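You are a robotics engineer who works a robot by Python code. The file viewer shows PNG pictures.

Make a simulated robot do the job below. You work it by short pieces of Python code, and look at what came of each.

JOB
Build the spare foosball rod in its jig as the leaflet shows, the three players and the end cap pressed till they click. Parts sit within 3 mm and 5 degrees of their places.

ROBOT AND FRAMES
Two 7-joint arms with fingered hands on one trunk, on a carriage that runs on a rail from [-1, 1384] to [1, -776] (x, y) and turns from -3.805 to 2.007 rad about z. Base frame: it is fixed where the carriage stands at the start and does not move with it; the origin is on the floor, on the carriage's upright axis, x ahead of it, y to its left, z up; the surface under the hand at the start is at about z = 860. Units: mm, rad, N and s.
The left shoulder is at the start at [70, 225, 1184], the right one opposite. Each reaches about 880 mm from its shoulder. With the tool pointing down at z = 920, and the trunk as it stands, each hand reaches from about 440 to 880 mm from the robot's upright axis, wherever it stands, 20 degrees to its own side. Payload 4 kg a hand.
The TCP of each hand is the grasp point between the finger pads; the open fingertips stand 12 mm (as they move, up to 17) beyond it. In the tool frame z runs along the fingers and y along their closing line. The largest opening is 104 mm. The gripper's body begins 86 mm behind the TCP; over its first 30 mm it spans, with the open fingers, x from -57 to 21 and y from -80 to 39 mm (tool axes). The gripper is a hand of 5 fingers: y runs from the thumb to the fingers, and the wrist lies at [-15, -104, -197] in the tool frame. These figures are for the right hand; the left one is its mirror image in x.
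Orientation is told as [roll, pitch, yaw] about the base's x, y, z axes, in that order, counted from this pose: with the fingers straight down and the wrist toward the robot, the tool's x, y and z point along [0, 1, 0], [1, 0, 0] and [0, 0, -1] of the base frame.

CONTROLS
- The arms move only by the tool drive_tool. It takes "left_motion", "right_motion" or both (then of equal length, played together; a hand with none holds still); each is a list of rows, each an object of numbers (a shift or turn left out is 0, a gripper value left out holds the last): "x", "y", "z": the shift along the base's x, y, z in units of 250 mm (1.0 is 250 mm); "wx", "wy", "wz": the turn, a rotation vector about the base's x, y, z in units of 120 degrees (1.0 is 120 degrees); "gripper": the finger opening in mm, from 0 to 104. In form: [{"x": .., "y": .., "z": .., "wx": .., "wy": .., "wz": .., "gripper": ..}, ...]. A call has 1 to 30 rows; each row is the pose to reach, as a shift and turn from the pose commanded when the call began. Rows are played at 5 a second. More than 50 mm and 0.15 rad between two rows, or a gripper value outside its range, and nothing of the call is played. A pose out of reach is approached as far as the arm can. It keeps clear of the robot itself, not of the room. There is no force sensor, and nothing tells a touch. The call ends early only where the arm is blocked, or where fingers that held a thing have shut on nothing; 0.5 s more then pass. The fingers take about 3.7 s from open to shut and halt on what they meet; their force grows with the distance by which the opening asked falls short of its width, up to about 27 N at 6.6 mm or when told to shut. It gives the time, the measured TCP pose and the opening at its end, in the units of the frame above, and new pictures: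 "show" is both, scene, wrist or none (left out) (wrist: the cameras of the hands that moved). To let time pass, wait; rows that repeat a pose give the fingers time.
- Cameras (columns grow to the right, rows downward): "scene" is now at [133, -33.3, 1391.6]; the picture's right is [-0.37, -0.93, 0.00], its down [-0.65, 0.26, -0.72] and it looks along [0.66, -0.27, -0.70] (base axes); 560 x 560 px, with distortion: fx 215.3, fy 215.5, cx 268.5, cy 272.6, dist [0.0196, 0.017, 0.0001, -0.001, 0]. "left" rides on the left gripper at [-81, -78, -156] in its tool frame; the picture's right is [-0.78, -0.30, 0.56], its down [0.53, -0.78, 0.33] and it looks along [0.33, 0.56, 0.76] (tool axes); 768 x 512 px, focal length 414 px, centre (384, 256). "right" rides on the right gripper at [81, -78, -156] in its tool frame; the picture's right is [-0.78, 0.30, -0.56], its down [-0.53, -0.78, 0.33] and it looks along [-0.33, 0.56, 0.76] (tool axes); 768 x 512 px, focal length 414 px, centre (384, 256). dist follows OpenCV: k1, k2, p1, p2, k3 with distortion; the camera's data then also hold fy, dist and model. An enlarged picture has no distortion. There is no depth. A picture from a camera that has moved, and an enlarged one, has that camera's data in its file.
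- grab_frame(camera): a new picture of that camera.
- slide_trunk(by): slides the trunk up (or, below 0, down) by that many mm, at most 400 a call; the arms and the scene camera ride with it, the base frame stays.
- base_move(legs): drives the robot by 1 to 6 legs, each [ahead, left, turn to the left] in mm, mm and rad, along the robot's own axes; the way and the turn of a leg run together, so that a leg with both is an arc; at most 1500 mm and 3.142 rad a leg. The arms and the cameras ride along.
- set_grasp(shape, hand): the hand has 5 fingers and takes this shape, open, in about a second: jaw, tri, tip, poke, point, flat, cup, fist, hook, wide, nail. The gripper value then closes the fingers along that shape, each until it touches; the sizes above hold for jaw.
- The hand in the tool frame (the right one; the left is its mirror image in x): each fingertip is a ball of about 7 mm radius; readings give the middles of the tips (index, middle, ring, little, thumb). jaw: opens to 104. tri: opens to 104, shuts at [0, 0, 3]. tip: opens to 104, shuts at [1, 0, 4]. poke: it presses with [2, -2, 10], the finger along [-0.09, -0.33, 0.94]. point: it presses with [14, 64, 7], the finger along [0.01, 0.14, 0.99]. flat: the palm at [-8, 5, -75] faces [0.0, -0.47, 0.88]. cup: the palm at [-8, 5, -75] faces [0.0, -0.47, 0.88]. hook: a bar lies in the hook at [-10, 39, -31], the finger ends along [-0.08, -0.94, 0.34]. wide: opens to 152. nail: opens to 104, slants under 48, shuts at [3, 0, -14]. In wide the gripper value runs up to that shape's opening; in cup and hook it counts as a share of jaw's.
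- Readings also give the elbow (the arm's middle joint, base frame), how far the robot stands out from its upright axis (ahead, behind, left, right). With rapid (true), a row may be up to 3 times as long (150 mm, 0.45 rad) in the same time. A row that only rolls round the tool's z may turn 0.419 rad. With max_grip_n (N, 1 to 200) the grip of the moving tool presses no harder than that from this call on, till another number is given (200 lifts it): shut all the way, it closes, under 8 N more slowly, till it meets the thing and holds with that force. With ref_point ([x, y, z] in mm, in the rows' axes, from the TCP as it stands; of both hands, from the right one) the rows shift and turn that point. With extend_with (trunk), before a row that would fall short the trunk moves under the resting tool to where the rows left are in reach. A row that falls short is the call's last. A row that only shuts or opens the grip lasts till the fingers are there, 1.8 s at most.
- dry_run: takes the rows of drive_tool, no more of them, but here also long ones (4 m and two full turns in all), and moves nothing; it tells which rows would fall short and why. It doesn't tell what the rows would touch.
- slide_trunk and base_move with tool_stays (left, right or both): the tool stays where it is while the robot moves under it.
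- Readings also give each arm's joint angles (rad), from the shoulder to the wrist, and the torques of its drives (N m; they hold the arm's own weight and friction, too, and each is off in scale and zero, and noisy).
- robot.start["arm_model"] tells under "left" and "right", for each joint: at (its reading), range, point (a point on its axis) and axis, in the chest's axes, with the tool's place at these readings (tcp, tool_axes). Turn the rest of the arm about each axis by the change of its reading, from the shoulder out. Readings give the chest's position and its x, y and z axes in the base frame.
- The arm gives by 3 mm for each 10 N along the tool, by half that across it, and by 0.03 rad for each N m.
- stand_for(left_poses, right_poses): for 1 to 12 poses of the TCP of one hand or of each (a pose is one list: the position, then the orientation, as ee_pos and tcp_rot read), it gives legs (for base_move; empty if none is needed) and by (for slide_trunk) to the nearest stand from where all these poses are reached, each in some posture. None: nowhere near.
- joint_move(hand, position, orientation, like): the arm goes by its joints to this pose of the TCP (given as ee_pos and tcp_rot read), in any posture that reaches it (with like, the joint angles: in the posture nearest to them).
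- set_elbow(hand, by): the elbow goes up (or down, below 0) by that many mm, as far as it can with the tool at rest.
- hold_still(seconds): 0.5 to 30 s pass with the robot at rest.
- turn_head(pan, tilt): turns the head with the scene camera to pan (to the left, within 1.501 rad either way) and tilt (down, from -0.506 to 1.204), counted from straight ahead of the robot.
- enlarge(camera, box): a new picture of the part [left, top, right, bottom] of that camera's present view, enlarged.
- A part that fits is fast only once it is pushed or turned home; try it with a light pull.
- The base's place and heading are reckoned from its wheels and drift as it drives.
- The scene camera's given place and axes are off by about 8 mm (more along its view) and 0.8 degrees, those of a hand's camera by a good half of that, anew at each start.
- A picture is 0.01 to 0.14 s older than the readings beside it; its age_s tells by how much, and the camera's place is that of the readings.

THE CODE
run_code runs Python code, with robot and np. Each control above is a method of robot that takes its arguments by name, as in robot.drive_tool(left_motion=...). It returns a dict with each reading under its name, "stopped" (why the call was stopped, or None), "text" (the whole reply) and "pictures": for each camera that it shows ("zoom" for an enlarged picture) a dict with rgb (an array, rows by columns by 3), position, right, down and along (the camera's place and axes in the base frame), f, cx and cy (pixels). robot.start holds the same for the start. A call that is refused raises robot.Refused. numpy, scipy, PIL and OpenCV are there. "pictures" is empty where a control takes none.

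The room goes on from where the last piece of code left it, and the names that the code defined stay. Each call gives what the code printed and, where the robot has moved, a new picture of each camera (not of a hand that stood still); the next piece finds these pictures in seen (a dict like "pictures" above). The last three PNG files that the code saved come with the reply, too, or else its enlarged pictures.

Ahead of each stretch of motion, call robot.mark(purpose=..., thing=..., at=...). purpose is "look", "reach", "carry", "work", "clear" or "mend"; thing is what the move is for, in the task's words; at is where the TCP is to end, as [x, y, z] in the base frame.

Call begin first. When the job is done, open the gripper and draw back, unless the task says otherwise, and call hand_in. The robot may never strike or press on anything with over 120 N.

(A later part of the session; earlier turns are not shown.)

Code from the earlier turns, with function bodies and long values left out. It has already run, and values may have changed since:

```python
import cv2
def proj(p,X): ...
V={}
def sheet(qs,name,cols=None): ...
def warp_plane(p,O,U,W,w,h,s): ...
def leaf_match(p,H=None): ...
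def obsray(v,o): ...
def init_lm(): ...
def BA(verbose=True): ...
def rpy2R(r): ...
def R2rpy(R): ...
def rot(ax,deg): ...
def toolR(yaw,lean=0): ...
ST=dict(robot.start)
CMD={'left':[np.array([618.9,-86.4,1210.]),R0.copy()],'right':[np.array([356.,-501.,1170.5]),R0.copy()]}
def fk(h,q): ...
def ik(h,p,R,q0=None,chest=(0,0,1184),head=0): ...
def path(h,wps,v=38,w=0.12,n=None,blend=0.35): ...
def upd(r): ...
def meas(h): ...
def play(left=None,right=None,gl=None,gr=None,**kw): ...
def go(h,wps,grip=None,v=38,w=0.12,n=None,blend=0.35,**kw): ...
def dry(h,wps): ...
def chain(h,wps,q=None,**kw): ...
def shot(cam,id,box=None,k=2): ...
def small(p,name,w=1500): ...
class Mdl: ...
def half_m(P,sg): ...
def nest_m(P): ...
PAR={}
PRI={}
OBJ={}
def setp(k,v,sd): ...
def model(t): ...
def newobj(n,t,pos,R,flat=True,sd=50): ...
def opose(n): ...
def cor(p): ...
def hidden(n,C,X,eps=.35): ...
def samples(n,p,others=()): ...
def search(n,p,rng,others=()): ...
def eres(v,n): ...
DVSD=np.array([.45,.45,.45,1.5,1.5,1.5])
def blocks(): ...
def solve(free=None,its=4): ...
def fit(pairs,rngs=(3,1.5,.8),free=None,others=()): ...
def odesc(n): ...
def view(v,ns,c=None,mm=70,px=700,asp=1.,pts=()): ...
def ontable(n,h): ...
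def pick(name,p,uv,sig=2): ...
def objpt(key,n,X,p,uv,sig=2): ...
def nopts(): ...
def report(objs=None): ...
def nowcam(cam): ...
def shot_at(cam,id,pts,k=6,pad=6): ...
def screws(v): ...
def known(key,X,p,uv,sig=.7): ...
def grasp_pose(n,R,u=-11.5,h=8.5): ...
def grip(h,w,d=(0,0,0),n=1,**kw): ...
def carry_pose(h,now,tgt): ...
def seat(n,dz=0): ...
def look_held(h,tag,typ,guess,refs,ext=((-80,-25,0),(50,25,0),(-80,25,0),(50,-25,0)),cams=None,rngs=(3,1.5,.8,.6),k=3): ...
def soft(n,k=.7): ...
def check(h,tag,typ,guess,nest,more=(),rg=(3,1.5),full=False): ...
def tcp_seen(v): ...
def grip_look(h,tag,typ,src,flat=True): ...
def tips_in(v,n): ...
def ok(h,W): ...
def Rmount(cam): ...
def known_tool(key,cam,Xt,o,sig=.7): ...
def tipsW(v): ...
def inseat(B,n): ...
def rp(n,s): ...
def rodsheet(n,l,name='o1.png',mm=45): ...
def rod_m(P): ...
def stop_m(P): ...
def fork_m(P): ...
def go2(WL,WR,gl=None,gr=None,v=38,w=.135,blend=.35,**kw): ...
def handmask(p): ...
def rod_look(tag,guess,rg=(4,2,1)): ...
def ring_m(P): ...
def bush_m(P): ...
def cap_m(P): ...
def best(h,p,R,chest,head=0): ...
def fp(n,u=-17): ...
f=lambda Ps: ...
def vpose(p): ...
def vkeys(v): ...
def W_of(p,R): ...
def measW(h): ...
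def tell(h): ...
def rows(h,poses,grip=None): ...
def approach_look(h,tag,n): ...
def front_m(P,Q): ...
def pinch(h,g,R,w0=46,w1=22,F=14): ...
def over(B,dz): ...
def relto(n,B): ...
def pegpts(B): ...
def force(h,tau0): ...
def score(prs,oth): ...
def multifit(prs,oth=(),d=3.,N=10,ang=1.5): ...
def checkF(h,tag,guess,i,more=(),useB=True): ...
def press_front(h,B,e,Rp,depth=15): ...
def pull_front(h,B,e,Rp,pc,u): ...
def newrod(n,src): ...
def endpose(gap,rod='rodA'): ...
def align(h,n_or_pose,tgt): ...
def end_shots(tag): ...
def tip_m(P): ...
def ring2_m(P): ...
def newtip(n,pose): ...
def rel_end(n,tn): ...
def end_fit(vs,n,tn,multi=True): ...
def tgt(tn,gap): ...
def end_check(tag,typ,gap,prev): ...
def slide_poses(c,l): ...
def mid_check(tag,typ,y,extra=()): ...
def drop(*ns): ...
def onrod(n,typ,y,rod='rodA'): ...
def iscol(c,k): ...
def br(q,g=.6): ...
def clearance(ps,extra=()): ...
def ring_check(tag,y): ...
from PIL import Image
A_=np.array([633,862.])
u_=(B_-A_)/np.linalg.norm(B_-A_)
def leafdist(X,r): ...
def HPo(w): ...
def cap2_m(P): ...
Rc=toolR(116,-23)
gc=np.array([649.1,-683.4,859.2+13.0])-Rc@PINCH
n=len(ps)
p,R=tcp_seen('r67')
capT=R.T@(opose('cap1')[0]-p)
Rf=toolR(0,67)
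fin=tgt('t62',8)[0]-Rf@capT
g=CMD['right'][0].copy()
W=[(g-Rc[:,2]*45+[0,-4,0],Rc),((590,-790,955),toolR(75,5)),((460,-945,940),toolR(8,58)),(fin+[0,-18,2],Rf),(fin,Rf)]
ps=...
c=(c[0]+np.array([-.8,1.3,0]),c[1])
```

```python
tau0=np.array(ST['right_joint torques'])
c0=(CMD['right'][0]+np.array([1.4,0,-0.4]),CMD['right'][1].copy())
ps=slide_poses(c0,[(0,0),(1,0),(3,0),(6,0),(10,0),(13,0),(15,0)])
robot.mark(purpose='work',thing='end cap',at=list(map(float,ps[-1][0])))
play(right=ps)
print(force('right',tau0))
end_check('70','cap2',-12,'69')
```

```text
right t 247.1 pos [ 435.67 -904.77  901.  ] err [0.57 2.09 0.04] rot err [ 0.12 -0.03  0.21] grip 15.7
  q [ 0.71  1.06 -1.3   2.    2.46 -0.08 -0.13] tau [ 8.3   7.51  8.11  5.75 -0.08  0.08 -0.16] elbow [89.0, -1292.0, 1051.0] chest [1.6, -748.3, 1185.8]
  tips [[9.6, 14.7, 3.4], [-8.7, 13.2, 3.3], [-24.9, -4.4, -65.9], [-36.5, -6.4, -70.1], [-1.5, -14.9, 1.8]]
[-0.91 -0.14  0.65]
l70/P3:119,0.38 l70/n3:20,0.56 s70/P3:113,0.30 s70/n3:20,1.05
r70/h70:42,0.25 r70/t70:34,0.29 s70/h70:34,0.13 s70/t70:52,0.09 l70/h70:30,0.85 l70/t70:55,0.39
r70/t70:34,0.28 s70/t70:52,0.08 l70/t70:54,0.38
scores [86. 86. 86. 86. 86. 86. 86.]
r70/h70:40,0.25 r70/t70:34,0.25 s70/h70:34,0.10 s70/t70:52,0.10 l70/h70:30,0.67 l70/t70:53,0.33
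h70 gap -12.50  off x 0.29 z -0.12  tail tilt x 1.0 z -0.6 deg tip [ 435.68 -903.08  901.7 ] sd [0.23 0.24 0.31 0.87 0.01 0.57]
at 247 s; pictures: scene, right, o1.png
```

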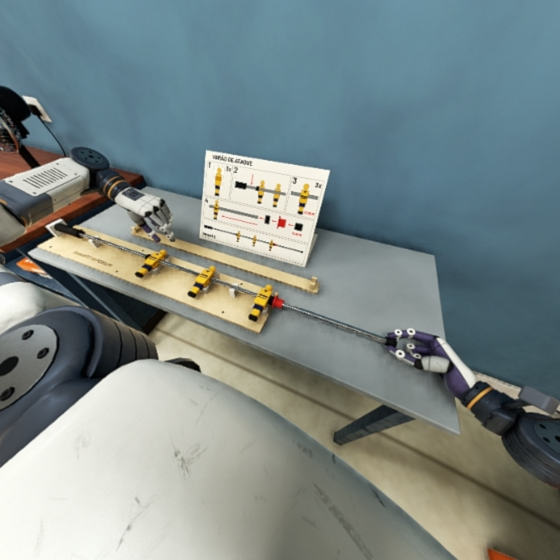

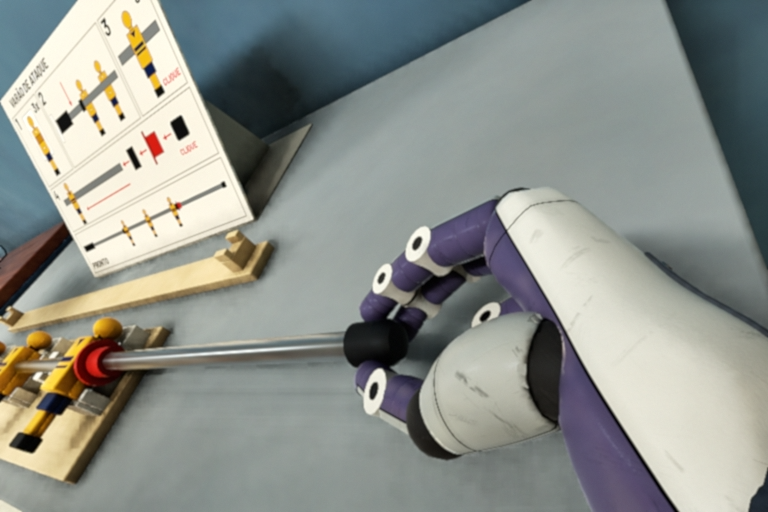

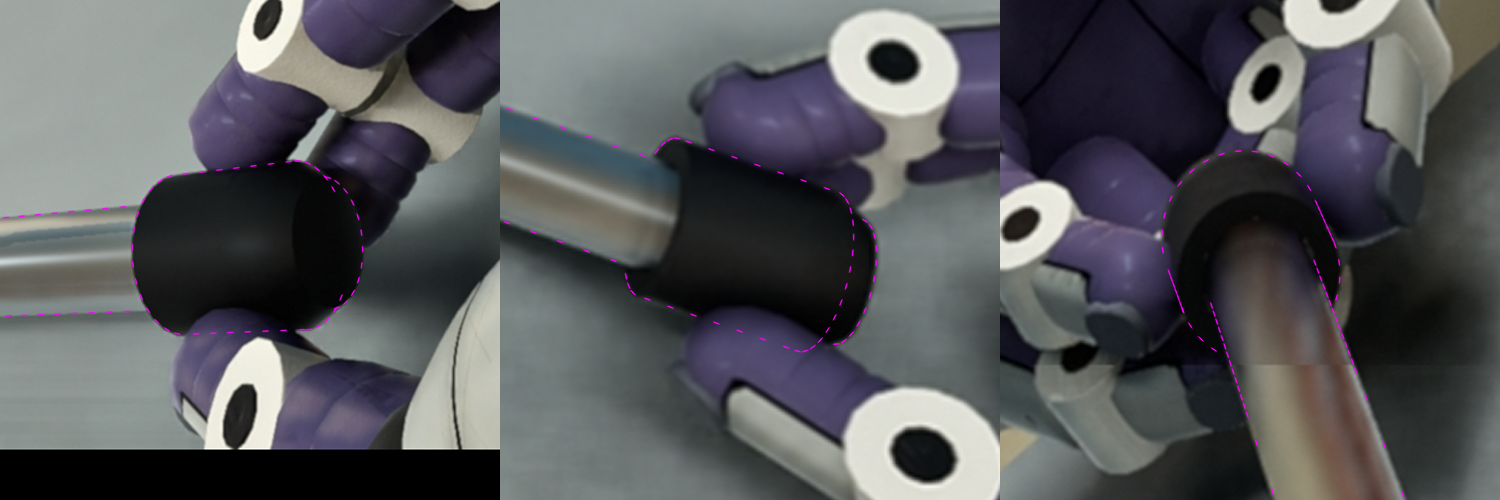

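```python
def cap_check(tag,ycap,show=True):
    vs=end_shots(tag); n,tn,pn='h'+tag,'t'+tag,'P3_'+tag; newtip(tn,opose('t70')); PAR['dv',vs[2]]=PAR['dv','l70'].copy(); PAR['dv',vs[1]]=PAR['dv','s70'].copy()
    t=opose('t70')[0].copy(); t[1]=ycap; newobj(n,'cap2',t,opose(tn)[1],flat=False); PRI['ob',n][1][:]=[1,20,1,1,.01,1]
    newobj(pn,OBJ['P3']['t'],*opose('P3'),flat=False); PRI['ob',pn][1][:]=[1,3,.1,.1,.5,.1]
    onrod('b'+tag,'bush',-607.3)
    oth=[pn,'B3','rodA','b'+tag,'R65']; fit([(vs[1],'n3')],(2,1.2,.8),[('dv',vs[1])],others=oth); fit([(vs[1],pn),(vs[1],'b'+tag)],(2.5,1.5,.8),[('ob',pn),('ob','b'+tag)],others=oth)
    fit([(vs[1],n)],(3,2,1.2,.7),[('ob',n)],others=[n,tn])
    yc,yp,yb=opose(n)[0][1],opose(pn)[0][1],opose('b'+tag)[0][1]
    print('cap',opose(n)[0],'P3 y %.2f  cap-P3 %.2f  bearing-P3 %.2f'%(yp,yc-yp,yb-yp))
    if show: sheet([br(view(vs[0],[],opose(n)[0]+[0,-10,0],32,500)),br(view(vs[1],[n],opose(n)[0]+[0,-10,0],32,500)),view(vs[1],[pn,'n3','b'+tag],np.array([430,-590,900.]),55,500)],'o1.png',3)
cap_check('70b',-890.5,False)
tau0=np.array(ST['right_joint torques']); y0=meas('right')[0][1]
c1=(CMD['right'][0].copy(),CMD['right'][1].copy())
ps=slide_poses(c1,[(1,0),(3,0),(5,0),(7,0),(9,0),(10.5,0),(12,0)])
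robot.mark(purpose='work',thing='end cap',at=list(map(float,ps[-1][0])))
play(right=ps,gr=6,max_grip_n=26)
print(force('right',tau0),'moved',meas('right')[0][1]-y0)
cap_check('71',-883.5)
```

```text
s70b/n3:20,0.99
s70b/P3_70b:110,0.28 s70b/b70b:47,0.38
s70b/h70b:34,0.22
cap [ 435.96 -890.35  901.82] P3 y -574.69  cap-P3 -315.66  bearing-P3 -32.48
right t 248.9 pos [ 437.07 -901.57  901.7 ] err [ 1.97 -6.71  0.75] rot err [ 0.01 -0.08 -0.24] grip 12.0
  q [ 0.75  1.06 -1.35  2.01  2.45 -0.04 -0.12] tau [ 7.89  0.23  5.91 11.69 -0.19 -1.65 -0.18] elbow [95.6, -1287.2, 1051.9] chest [-0.2, -750.0, 1184.5]
  tips [[9.1, 13.6, 4.2], [-9.1, 12.3, 4.3], [-24.8, -4.9, -65.9], [-36.5, -6.4, -70.1], [-2.2, -13.2, 2.5]]
[-1.05 15.03  0.55] moved 3.199999999999932
s71/n3:20,0.92
s71/P3_71:111,0.29 s71/b71:48,0.30
s71/h71:15,0.62
cap [ 436.45 -880.94  902.1 ] P3 y -574.74  cap-P3 -306.20  bearing-P3 -32.16
at 249 s; pictures: scene, right, o1.png
```

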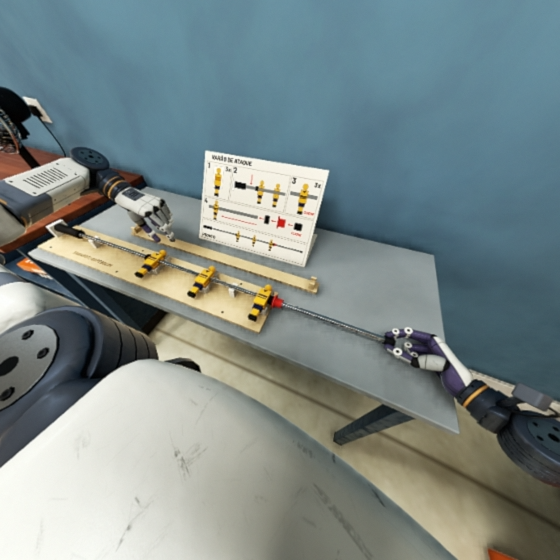

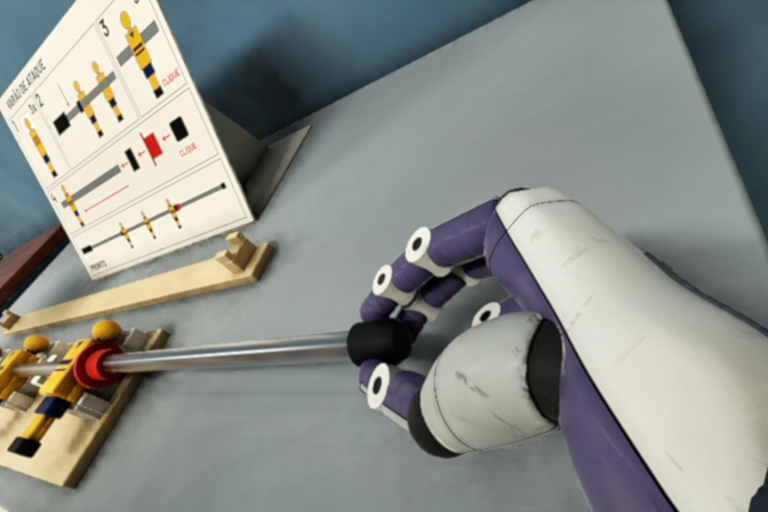

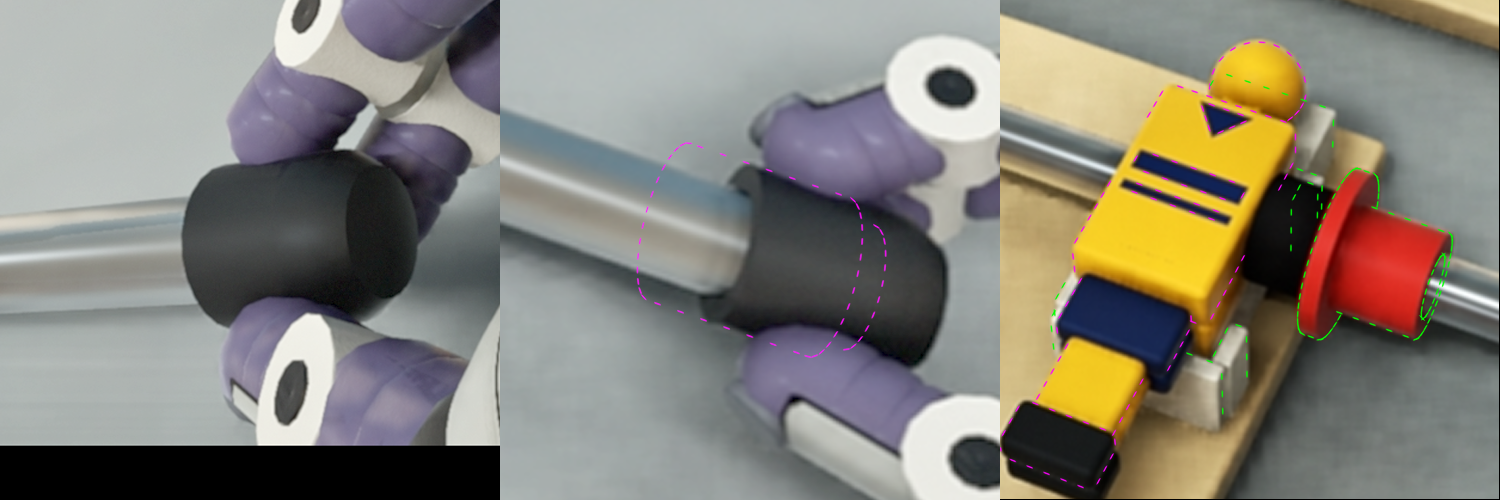

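```python
def capfit(tag,ys=np.arange(-894,-881,1.5)):
    v='s'+tag; n='h'+tag; tn='t'+tag; res=[]; t=opose('t70')[0].copy()
    for y in ys:
        t[1]=y; t[0]=436; newobj(n,'cap2',t.copy(),opose(tn)[1],flat=False); PRI['ob',n][1][:]=[1,20,.3,1,.01,1]
        for rg in (2,1.2,.7): search(n,V[v],rg,[n,tn]); solve([('ob',n)],3)
        res.append((score([(v,n)],[n,tn]),opose(n)[0].copy()))
    b=max(res,key=lambda r:r[0]); newobj(n,'cap2',b[1],opose(tn)[1],flat=False); PRI['ob',n][1][:]=[1,20,.3,1,.01,1]; fit([(v,n)],(1,.7),[('ob',n)],others=[n,tn])
    yc,yp=opose(n)[0][1],opose('P3_'+tag)[0][1]; print('CAP',opose(n)[0],'cap-P3 %.2f  depth on rod %.2f'%(yc-yp,yc-yp+903.0-574.7))
    sheet([br(view('r'+tag,[],opose(n)[0]+[0,-10,0],32,500)),br(view(v,[n],opose(n)[0]+[0,-10,0],32,500)),view(v,['P3_'+tag,'n3','b'+tag],np.array([430,-590,900.]),55,500)],'o1.png',3)
capfit('71')
ps=slide_poses(c1,[(14,0),(16,0),(18,0),(20,0),(21,0)])
robot.mark(purpose='work',thing='end cap',at=[436,-897,901])
play(right=ps,gr=6,max_grip_n=27)
print(force('right',tau0),'moved',meas('right')[0][1]-y0)
cap_check('72',-888,False); capfit('72')
```

```text
s71/h71:31,0.14
CAP [ 436.73 -888.53  901.71] cap-P3 -313.78  depth on rod 14.52
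right t 250.1 pos [ 435.47 -896.97  902.8 ] err [  0.36 -11.11   1.85] rot err [-0.16  0.1  -0.36] grip 13.0
  q [ 0.78  1.05 -1.39  2.02  2.45 -0.01 -0.11] tau [ 8.36 -4.36  6.98 13.38 -0.13 -1.83 -0.12] elbow [101.5, -1290.7, 1058.8] chest [0.5, -753.6, 1185.3]
  tips [[10.3, 13.2, 2.4], [-10.7, 10.6, 2.6], [-24.8, -4.9, -65.9], [-36.5, -6.4, -70.1], [-2.7, -13.4, 2.2]]
[ 4.35 24.55  0.34] moved 7.7999999999999545
s72/n3:20,0.95
s72/P3_72:110,0.34 s72/b72:48,0.29
s72/h72:34,0.36
cap [ 436.48 -888.59  901.92] P3 y -574.80  cap-P3 -313.80  bearing-P3 -32.16
s72/h72:34,0.34
CAP [ 436.66 -888.67  901.7 ] cap-P3 -313.88  depth on rod 14.42
at 250 s; pictures: scene, right, o1.png
```

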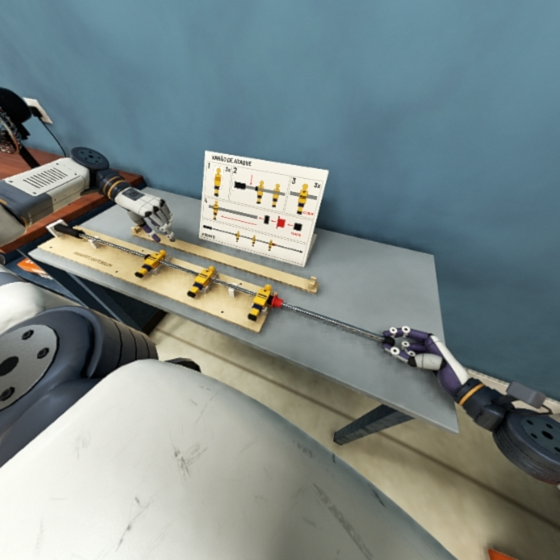

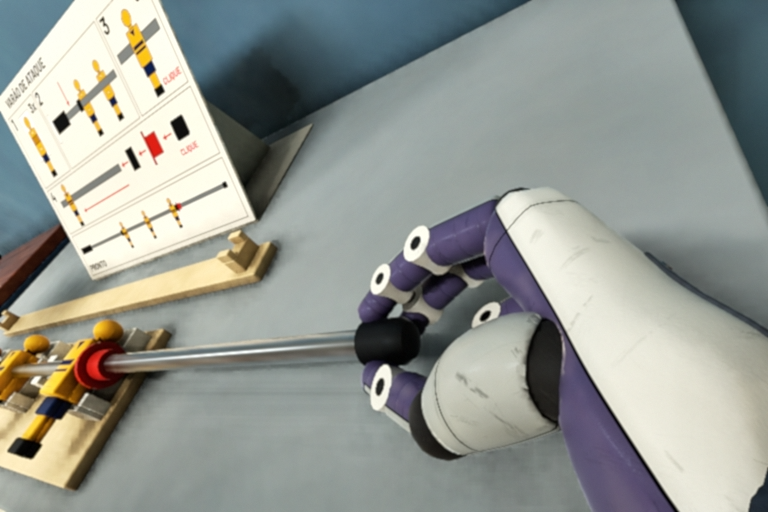

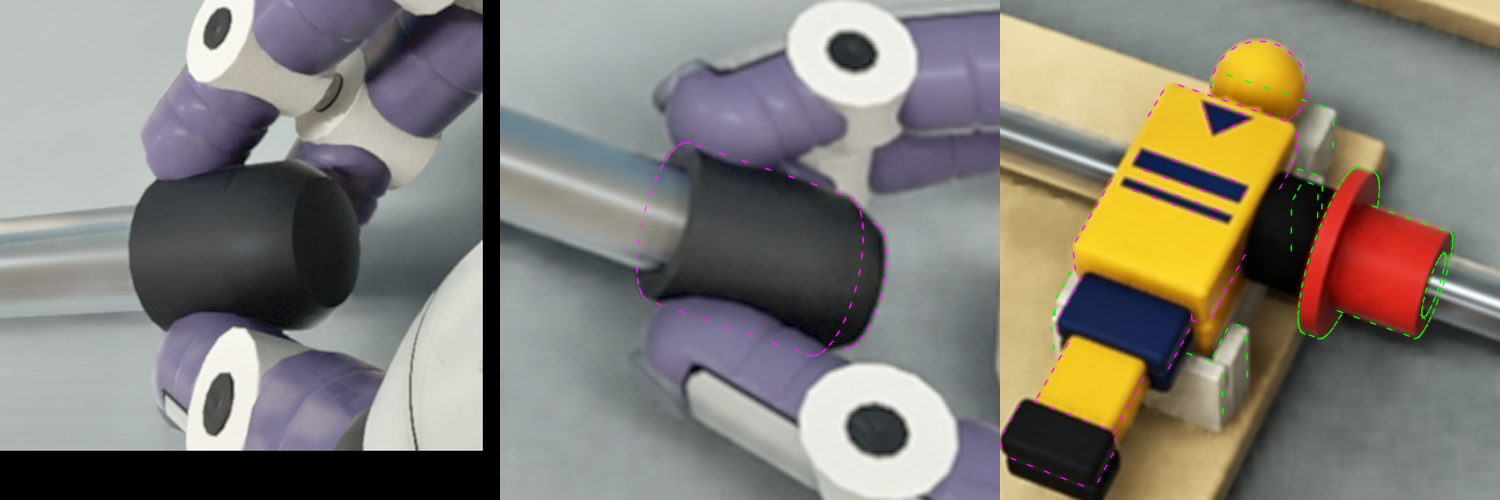

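```python
e70=tcp_seen('r70')[0]-c1[0]; e69=tcp_seen('r69')[0]-V['r69']['cmd'][0]; print(e70,e69)
Rp=toolR(0,73); CEN=np.array([-1,1.2,3.7])
capend=np.array([436.3,-911.6,901.7])
pb=capend+[0,-12.5,1.2]-Rp@CEN-np.array([(e70[0]+e69[0])/2,0,(e70[2]+e69[2])/2]); print(pb); clearance([(pb,Rp)])
un=slide_poses(c1,[(15,0),(10,0),(9,0)])
if ok('right',un+[(pb,Rp),(pb+[0,35,-3],Rp)]):
    robot.mark(purpose='work',thing='end cap',at=list(map(float,pb)))
    play(right=un,gr=[6,6,26])
    ps=path('right',[(pb,Rp)],v=8); n=len(ps)
    play(right=ps+[ps[-1]],gr=[26]*n+[3])
    cap_check('73',-888.6,False); capfit('73')
    fit([('r73','h73'),('r73','t73')],(2,1.2,.7),[('dv','r73')],others=['h73','t73'])
    p,R=tcp_seen('r73'); print(p-CMD['right'][0]); print(p+V['r73']['tips'][[0,1,4]]@R.T-opose('h73')[0]+[0,23,0])
    sheet([br(view(v,['h73'],opose('h73')[0]+[0,-22,0],36,500)) for v in('r73','s73','l73')],'o2.png',3)
```

```text
[0.23 0.17 0.51] [-0.2   1.88  0.63]
[ 435.08 -927.35  904.37]
table [9.] 
rod [16.]
every row is in reach
right t 251.1 pos [ 435.87 -897.77  901.6 ] err [0.76 0.09 0.64] rot err [0.01 0.03 0.39] grip 23.1
  q [ 0.74  1.05 -1.34  2.01  2.44 -0.04 -0.11] tau [ 8.18  6.29  7.97  5.69 -0.16  0.07 -0.21] elbow [96.7, -1287.1, 1049.3] chest [1.7, -748.7, 1185.6]
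  tips [[9.3, 19.0, 3.4], [-10.0, 16.3, 3.7], [-24.8, -4.9, -65.9], [-36.5, -6.4, -70.1], [-3.3, -18.1, 1.8]]
right t 254.4 pos [ 435.09 -927.27  905.7 ] err [0.01 0.07 1.33] rot err [-0.12 -0.23 -0.01] grip 3.1
  q [ 0.51  1.05 -1.02  1.93  2.44 -0.29 -0.15] tau [ 7.83  8.73  8.58  5.95  0.1  -0.12 -0.21] elbow [63.9, -1281.3, 1025.5] chest [-0.2, -749.1, 1182.3]
  tips [[8.5, 8.1, 3.6], [-8.6, 7.5, 2.9], [-25.2, -7.5, -55.4], [-36.2, -7.5, -62.4], [0.1, -8.2, 3.6]]
s73/n3:19,0.96
s73/P3_73:111,0.33 s73/b73:47,0.29
s73/h73:40,0.39
cap [ 436.85 -888.6   901.78] P3 y -574.71  cap-P3 -313.89  bearing-P3 -32.17
s73/h73:40,0.40
CAP [ 436.98 -888.66  901.64] cap-P3 -313.95  depth on rod 14.35
r73/h73:29,0.39 r73/t73:32,1.14
[ 0.68 -0.52  0.11]
[[  6.85 -10.24   9.92]
 [  6.32 -15.98  -6.21]
 [ -9.42 -12.76   1.84]]
at 254 s; pictures: scene, right, left, o1.png, o2.png
```

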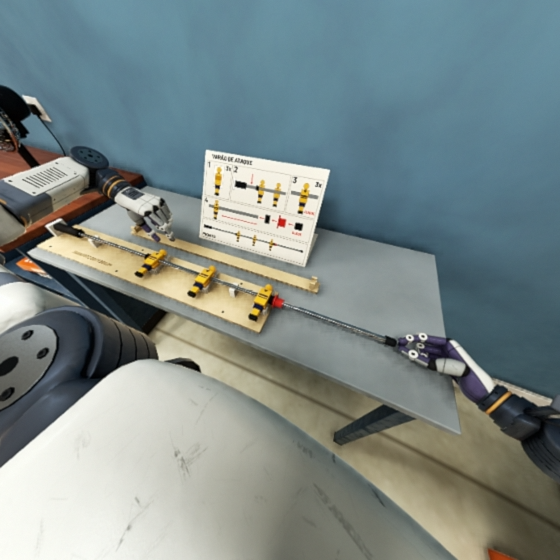

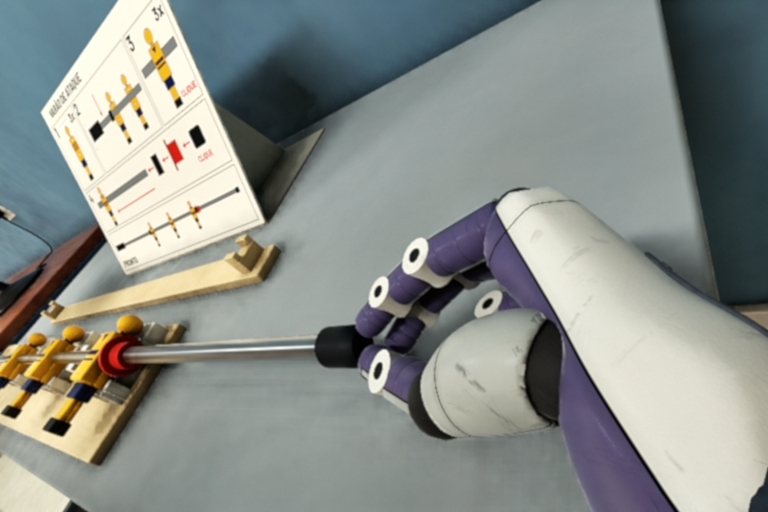

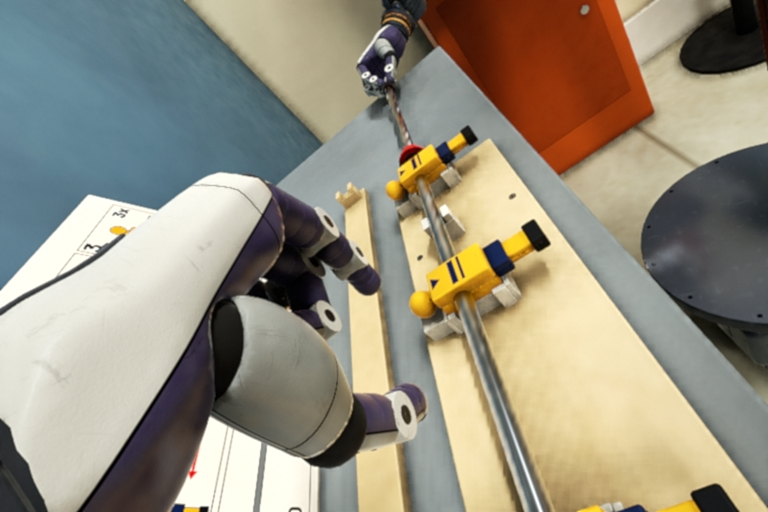

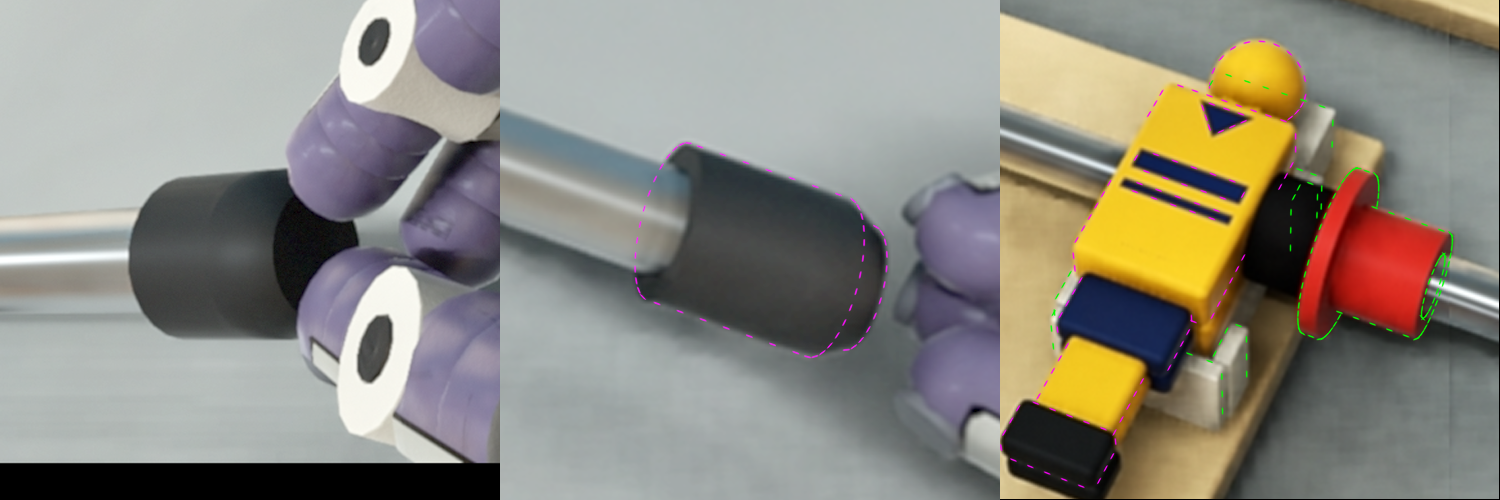

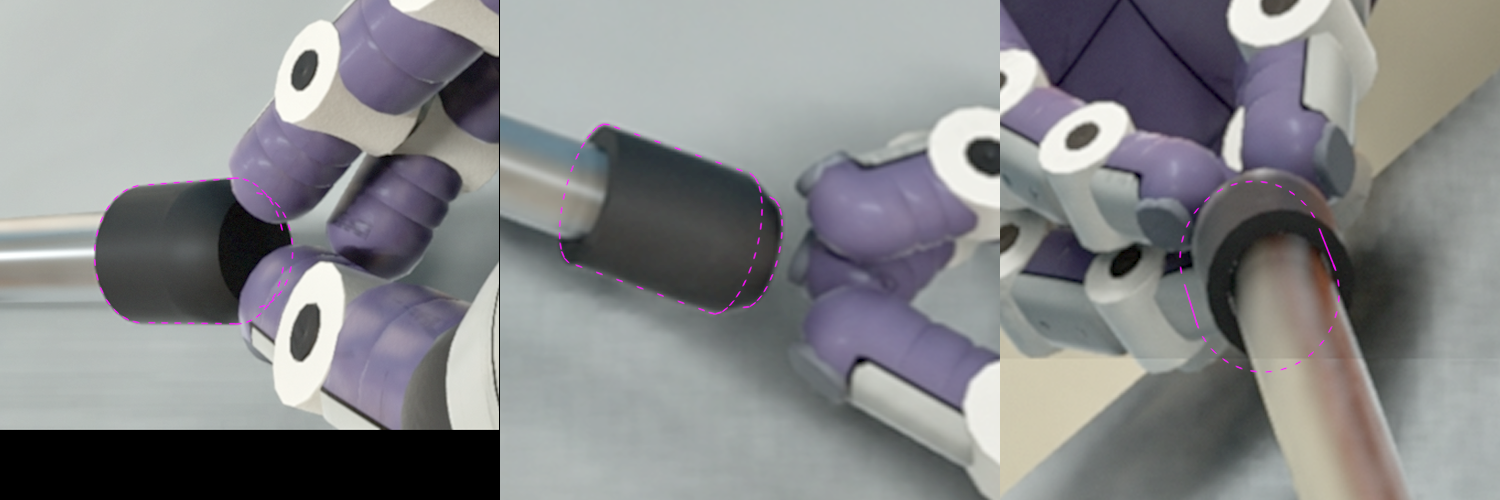

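```python
tau0=np.array(ST['right_joint torques']); y0=meas('right')[0][1]
c4=(CMD['right'][0]+np.array([0.2,0,-2.3]),CMD['right'][1].copy())
def pz(s): return (s,0,0,0,-max(0,s-4)*0.085)
ps=slide_poses(c4,[pz(s) for s in (1,4,8,12,16,19,22,24,25,25)])
robot.mark(purpose='work',thing='end cap',at=list(map(float,c4[0]+[0,8,0])))
play(right=ps,gr=3)
print(force('right',tau0),'moved',meas('right')[0][1]-y0)
cap_check('74',-886.6,False); capfit('74')
sheet([br(view(v,[],opose('h74')[0]+[0,-22,0],36,500)) for v in('r74','s74','l74')],'o2.png',3)
```

```text
right t 256.9 pos [ 438.78 -916.87  903.8 ] err [  3.51 -14.52   3.53] rot err [-0.24 -0.29 -0.64] grip 5.8
  q [ 0.55  1.03 -1.08  1.94  2.4  -0.23 -0.1 ] tau [ 5.57 -3.15 -0.43 14.92 -0.15 -2.9  -0.39] elbow [75.3, -1282.7, 1022.9] chest [-0.4, -752.0, 1183.2]
  tips [[8.9, 9.2, 4.0], [-8.6, 7.5, 2.9], [-23.8, -7.8, -59.5], [-36.5, -7.7, -65.2], [-3.0, -8.8, 2.0]]
[-0.83 29.24 -5.84] moved 10.399999999999977
s74/n3:18,0.94
s74/P3_74:110,0.32 s74/b74:46,0.27
s74/h74:42,1.04
cap [ 436.66 -888.47  901.96] P3 y -574.75  cap-P3 -313.71  bearing-P3 -32.19
s74/h74:40,0.71
CAP [ 436.72 -888.5   901.79] cap-P3 -313.75  depth on rod 14.55
at 257 s; pictures: scene, right, left, o1.png, o2.png
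```

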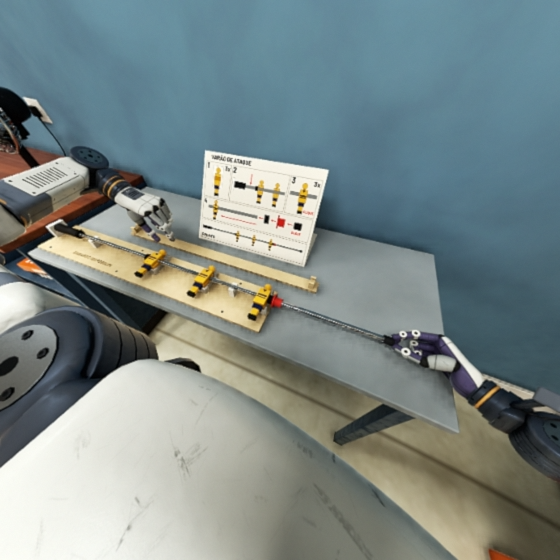

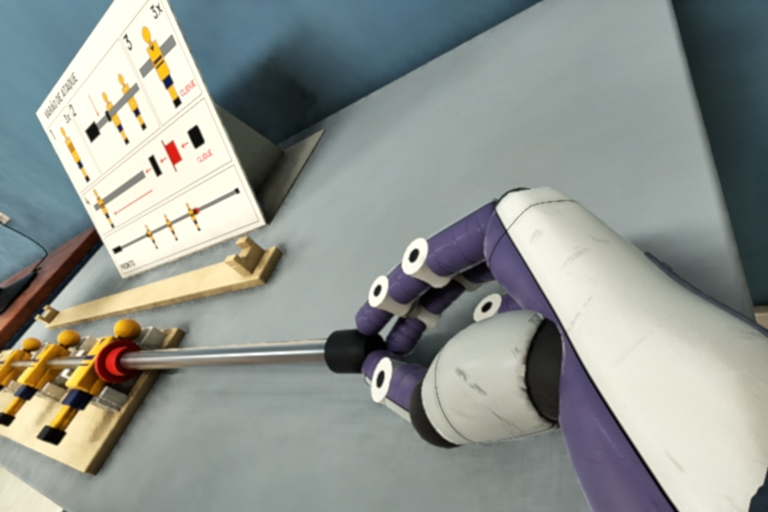

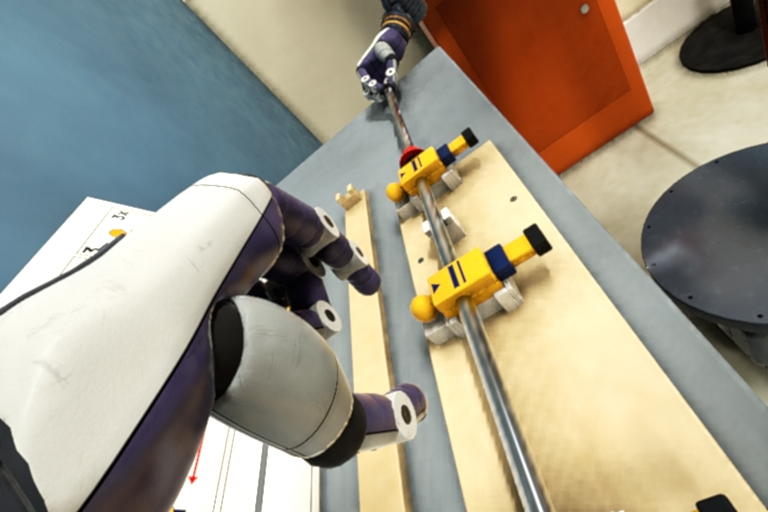

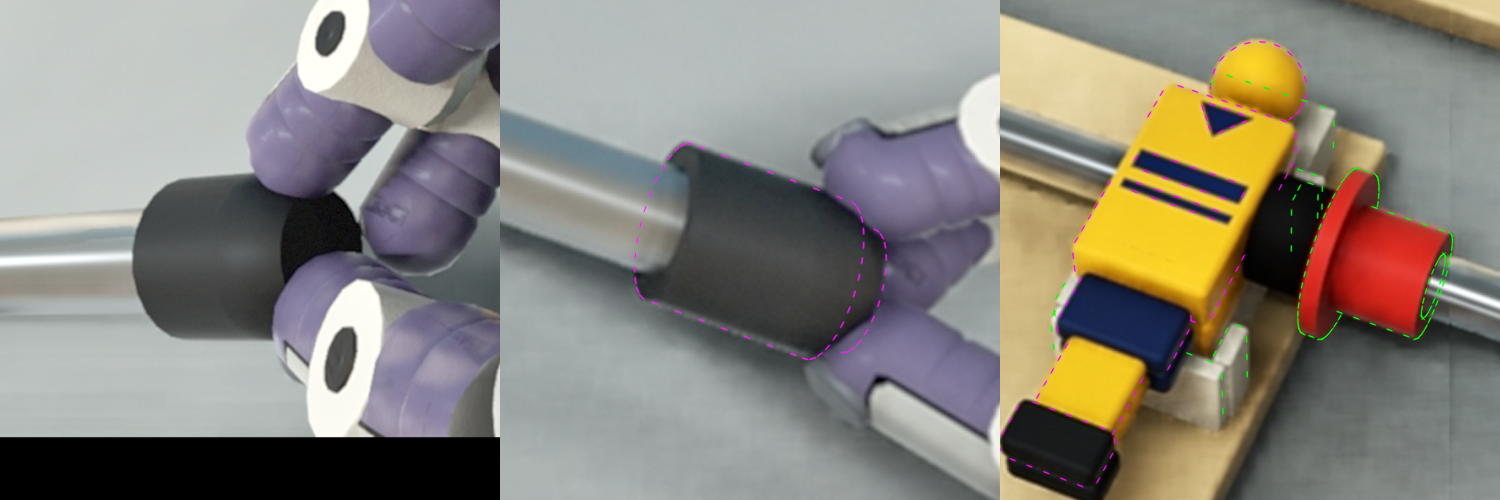

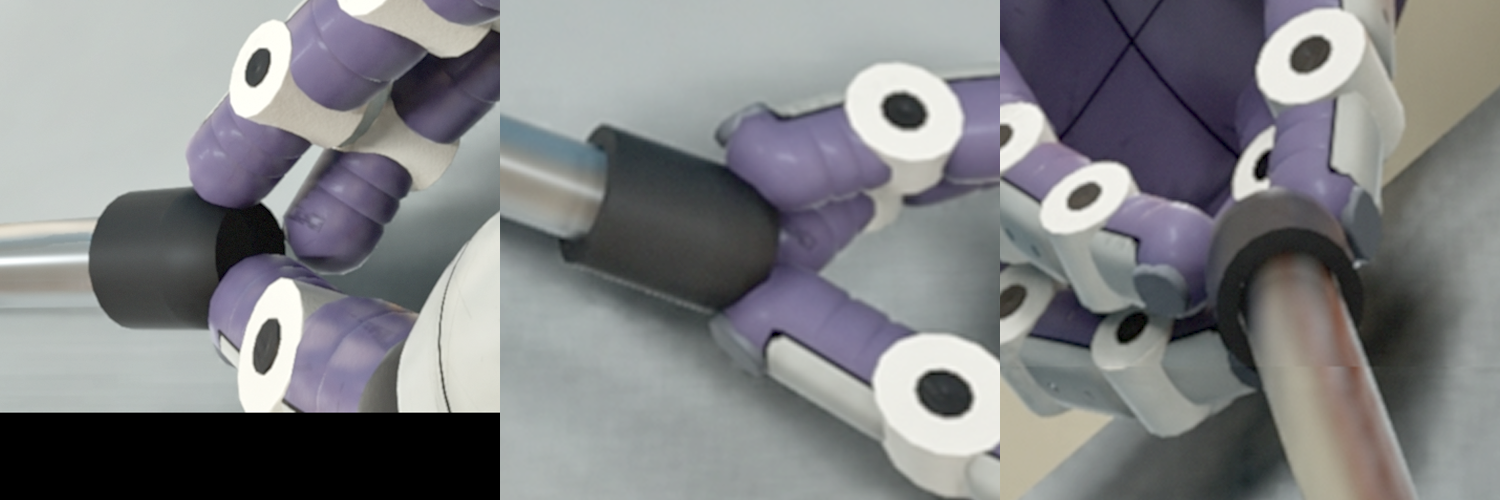

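```python
def leafpt(y,s): return np.array([A_[0]+u_[0]*s,y,A_[1]+u_[1]*s])
shot_at('scene','s74L',[leafpt(-645,0),leafpt(-645,170),leafpt(-200,0),leafpt(-200,170)]); setp(('dv','s74L'),PAR['dv','s74'].copy(),DVSD)
pv=cor(V['s74L']); print(pv['rgb'].shape,pv['f'])
k=4; ys=-190-np.arange(460*k)/k; ss=170-np.arange(170*k)/k
G=np.stack(np.broadcast_arrays(A_[0]+u_[0]*ss[:,None],ys[None,:],A_[1]+u_[1]*ss[:,None]),-1)
uv=proj(pv,G.reshape(-1,3)).reshape(G.shape[0],G.shape[1],-1).astype(np.float32)
LW=cv2.remap(pv['rgb'],uv[...,0],uv[...,1],cv2.INTER_CUBIC); Image.fromarray(LW).save('o1.png')
```

```text
(560, 806, 3) 1298.6
at 257 s; pictures: o1.png
```

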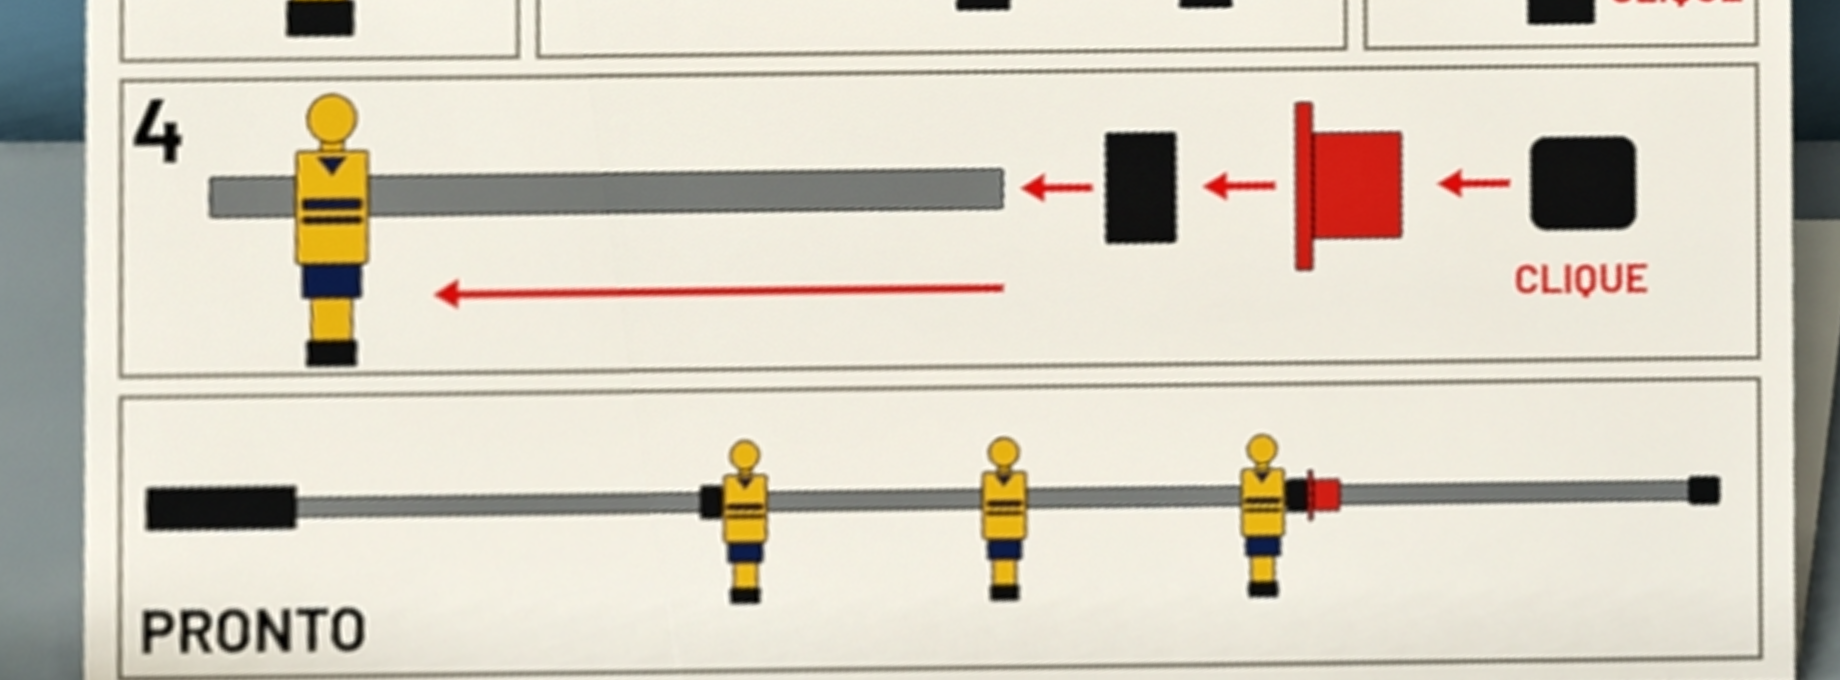

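```python
g_=LW.astype(float).mean(2)
def line_y(x): return 508+(x-220)*(490.5-508)/(1704-220)
from scipy.ndimage import map_coordinates
def prof(x0,x1,dys,ch=None):
    xs=np.arange(x0,x1,.25); im=g_ if ch is None else LW[...,ch].astype(float)
    return xs,np.mean([map_coordinates(im,[line_y(xs)+d,xs],order=1) for d in dys],0)
def span(x0,x1,dys,ch=None):
    xs,p=prof(x0,x1,dys,ch); th=(np.r_[p[:8],p[-8:]].mean()+np.median(p[len(p)//3:2*len(p)//3]))/2; i=np.where(p<th)[0]; return xs[i[0]],xs[i[-1]]
Ps=[np.mean(span(x-32,x+32,[-22,-19,-16,20,24],2)) for x in(745,1004,1263)]; hs=span(135,310,[-17,-15,15,17]); cs=span(1678,1730,[-6,-3,0,3,6]); fr=[np.mean(span(a,b,[-40,-20,0,20,40])) for a,b in((108,136),(1746,1774))]
print(Ps,np.diff(Ps),hs,cs,fr); s_=(Ps[2]-Ps[0])/380; print((np.array(cs)-Ps[2])/s_,(np.array(hs)-Ps[2])/s_)
shot_at('scene','s74P',[(400,260,900),(480,260,900),(350,-260,870),(490,-260,920)]); setp(('dv','s74P'),PAR['dv','s74'].copy(),DVSD)
print([k for k in OBJ])
sheet([view('s74P',['P1'],np.array([430,-180,900.]),70,700),view('s74P',['rodA','stop'],np.array([436,200,900.]),80,700)],'o1.png',2)
```

```text
[np.float64(744.5), np.float64(1003.875), np.float64(1262.5)] [259.38 258.62] (np.float64(145.75), np.float64(295.75)) (np.float64(1686.5), np.float64(1719.0)) [np.float64(119.625), np.float64(1759.25)]
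[311.04 334.88] [-819.24 -709.2 ]
['b1', 'b2', 'b3', 'n1', 'n2', 'n3', 'h1', 'h4', 'h5', 'h6', 'B1', 'g9', 'h10', 'h11', 'h12', 'h13', 'g15', 'B2', 'h16', 'h17', 'rod0', 'stop', 'k1', 'k2', 'B3', 'rod20', 'rod21', 'f1', 'f2', 'f3', 'ring0', 'bush0', 'cap0', 'rod', 'g25', 'h26', 'h27', 'h28', 'h29', 'h30', 'h31', 'h32', 'h33', 'h34', 'g36', 'F2', 'h37', 'h38', 'h39', 'h40', 'h41', 'g43', 'B3old', 'h44', 'h45', 'h46', 'h47', 'h48', 'P1', 'P2', 'P3', 'rodA', 'h51', 't51', 't52', 'h52', 'rod53', 'h53', 'rod54', 'h54', 'R54', 'g56', 'bush1', 'g58', 't60', 'h60', 't61', 'h61', 't62', 'h62', 'h64', 'R64', 'h65', 'R65', 'cap1', 't68', 'h68', 't69', 'h69', 't70', 'h70', 't70b', 'h70b', 'P3_70b', 'b70b', 't71', 'h71', 'P3_71', 'b71', 't72', 'h72', 'P3_72', 'b72', 't73', 'h73', 'P3_73', 'b73', 't74', 'h74', 'P3_74', 'b74']
at 257 s; pictures: o1.png
```

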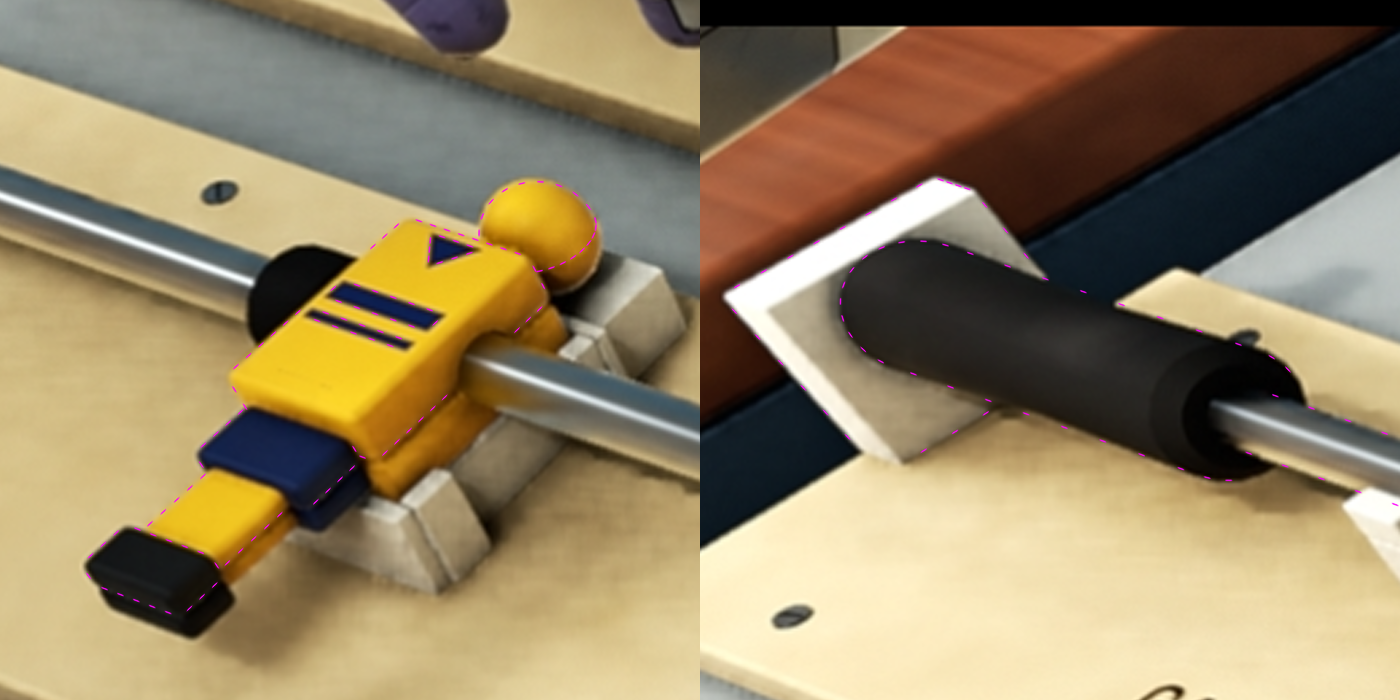

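```python
c5=(CMD['right'][0].copy(),CMD['right'][1].copy())
ps=slide_poses(c5,[(s,0,-.14*s,0,-.12*s) for s in (2,5,8,10,12,12)])
robot.mark(purpose='work',thing='end cap',at=list(map(float,c4[0]+[0,9,0])))
play(right=ps,gr=3)
print(force('right',tau0),'moved',meas('right')[0][1]-y0)
cap_check('75',-887.6,False); capfit('75')
sheet([br(view(v,[],opose('h75')[0]+[0,-22,0],36,500)) for v in('r75','s75','l75')],'o2.png',3)
```

```text
right t 258.3 pos [ 439.18 -916.57  903.8 ] err [  5.59 -26.22   4.97] rot err [-0.35 -0.4  -0.98] grip 8.7
  q [ 0.57  1.03 -1.1   1.95  2.38 -0.21 -0.08] tau [  4.85 -11.86  -4.83  22.12  -0.11  -4.73  -0.37] elbow [76.5, -1280.5, 1027.8] chest [-1.0, -755.2, 1182.5]
  tips [[8.9, 9.2, 4.0], [-9.3, 7.8, 2.4], [-24.9, -6.7, -59.1], [-36.5, -7.7, -65.2], [-3.9, -8.9, 0.6]]
[-1.88 48.95 -6.21] moved 10.699999999999932
s75/n3:20,0.87
s75/P3_75:112,0.34 s75/b75:48,0.30
s75/h75:40,0.48
cap [ 436.63 -888.33  901.95] P3 y -574.74  cap-P3 -313.60  bearing-P3 -32.19
s75/h75:39,0.38
CAP [ 436.69 -888.39  901.76] cap-P3 -313.65  depth on rod 14.65
at 258 s; pictures: scene, o1.png, o2.png
```

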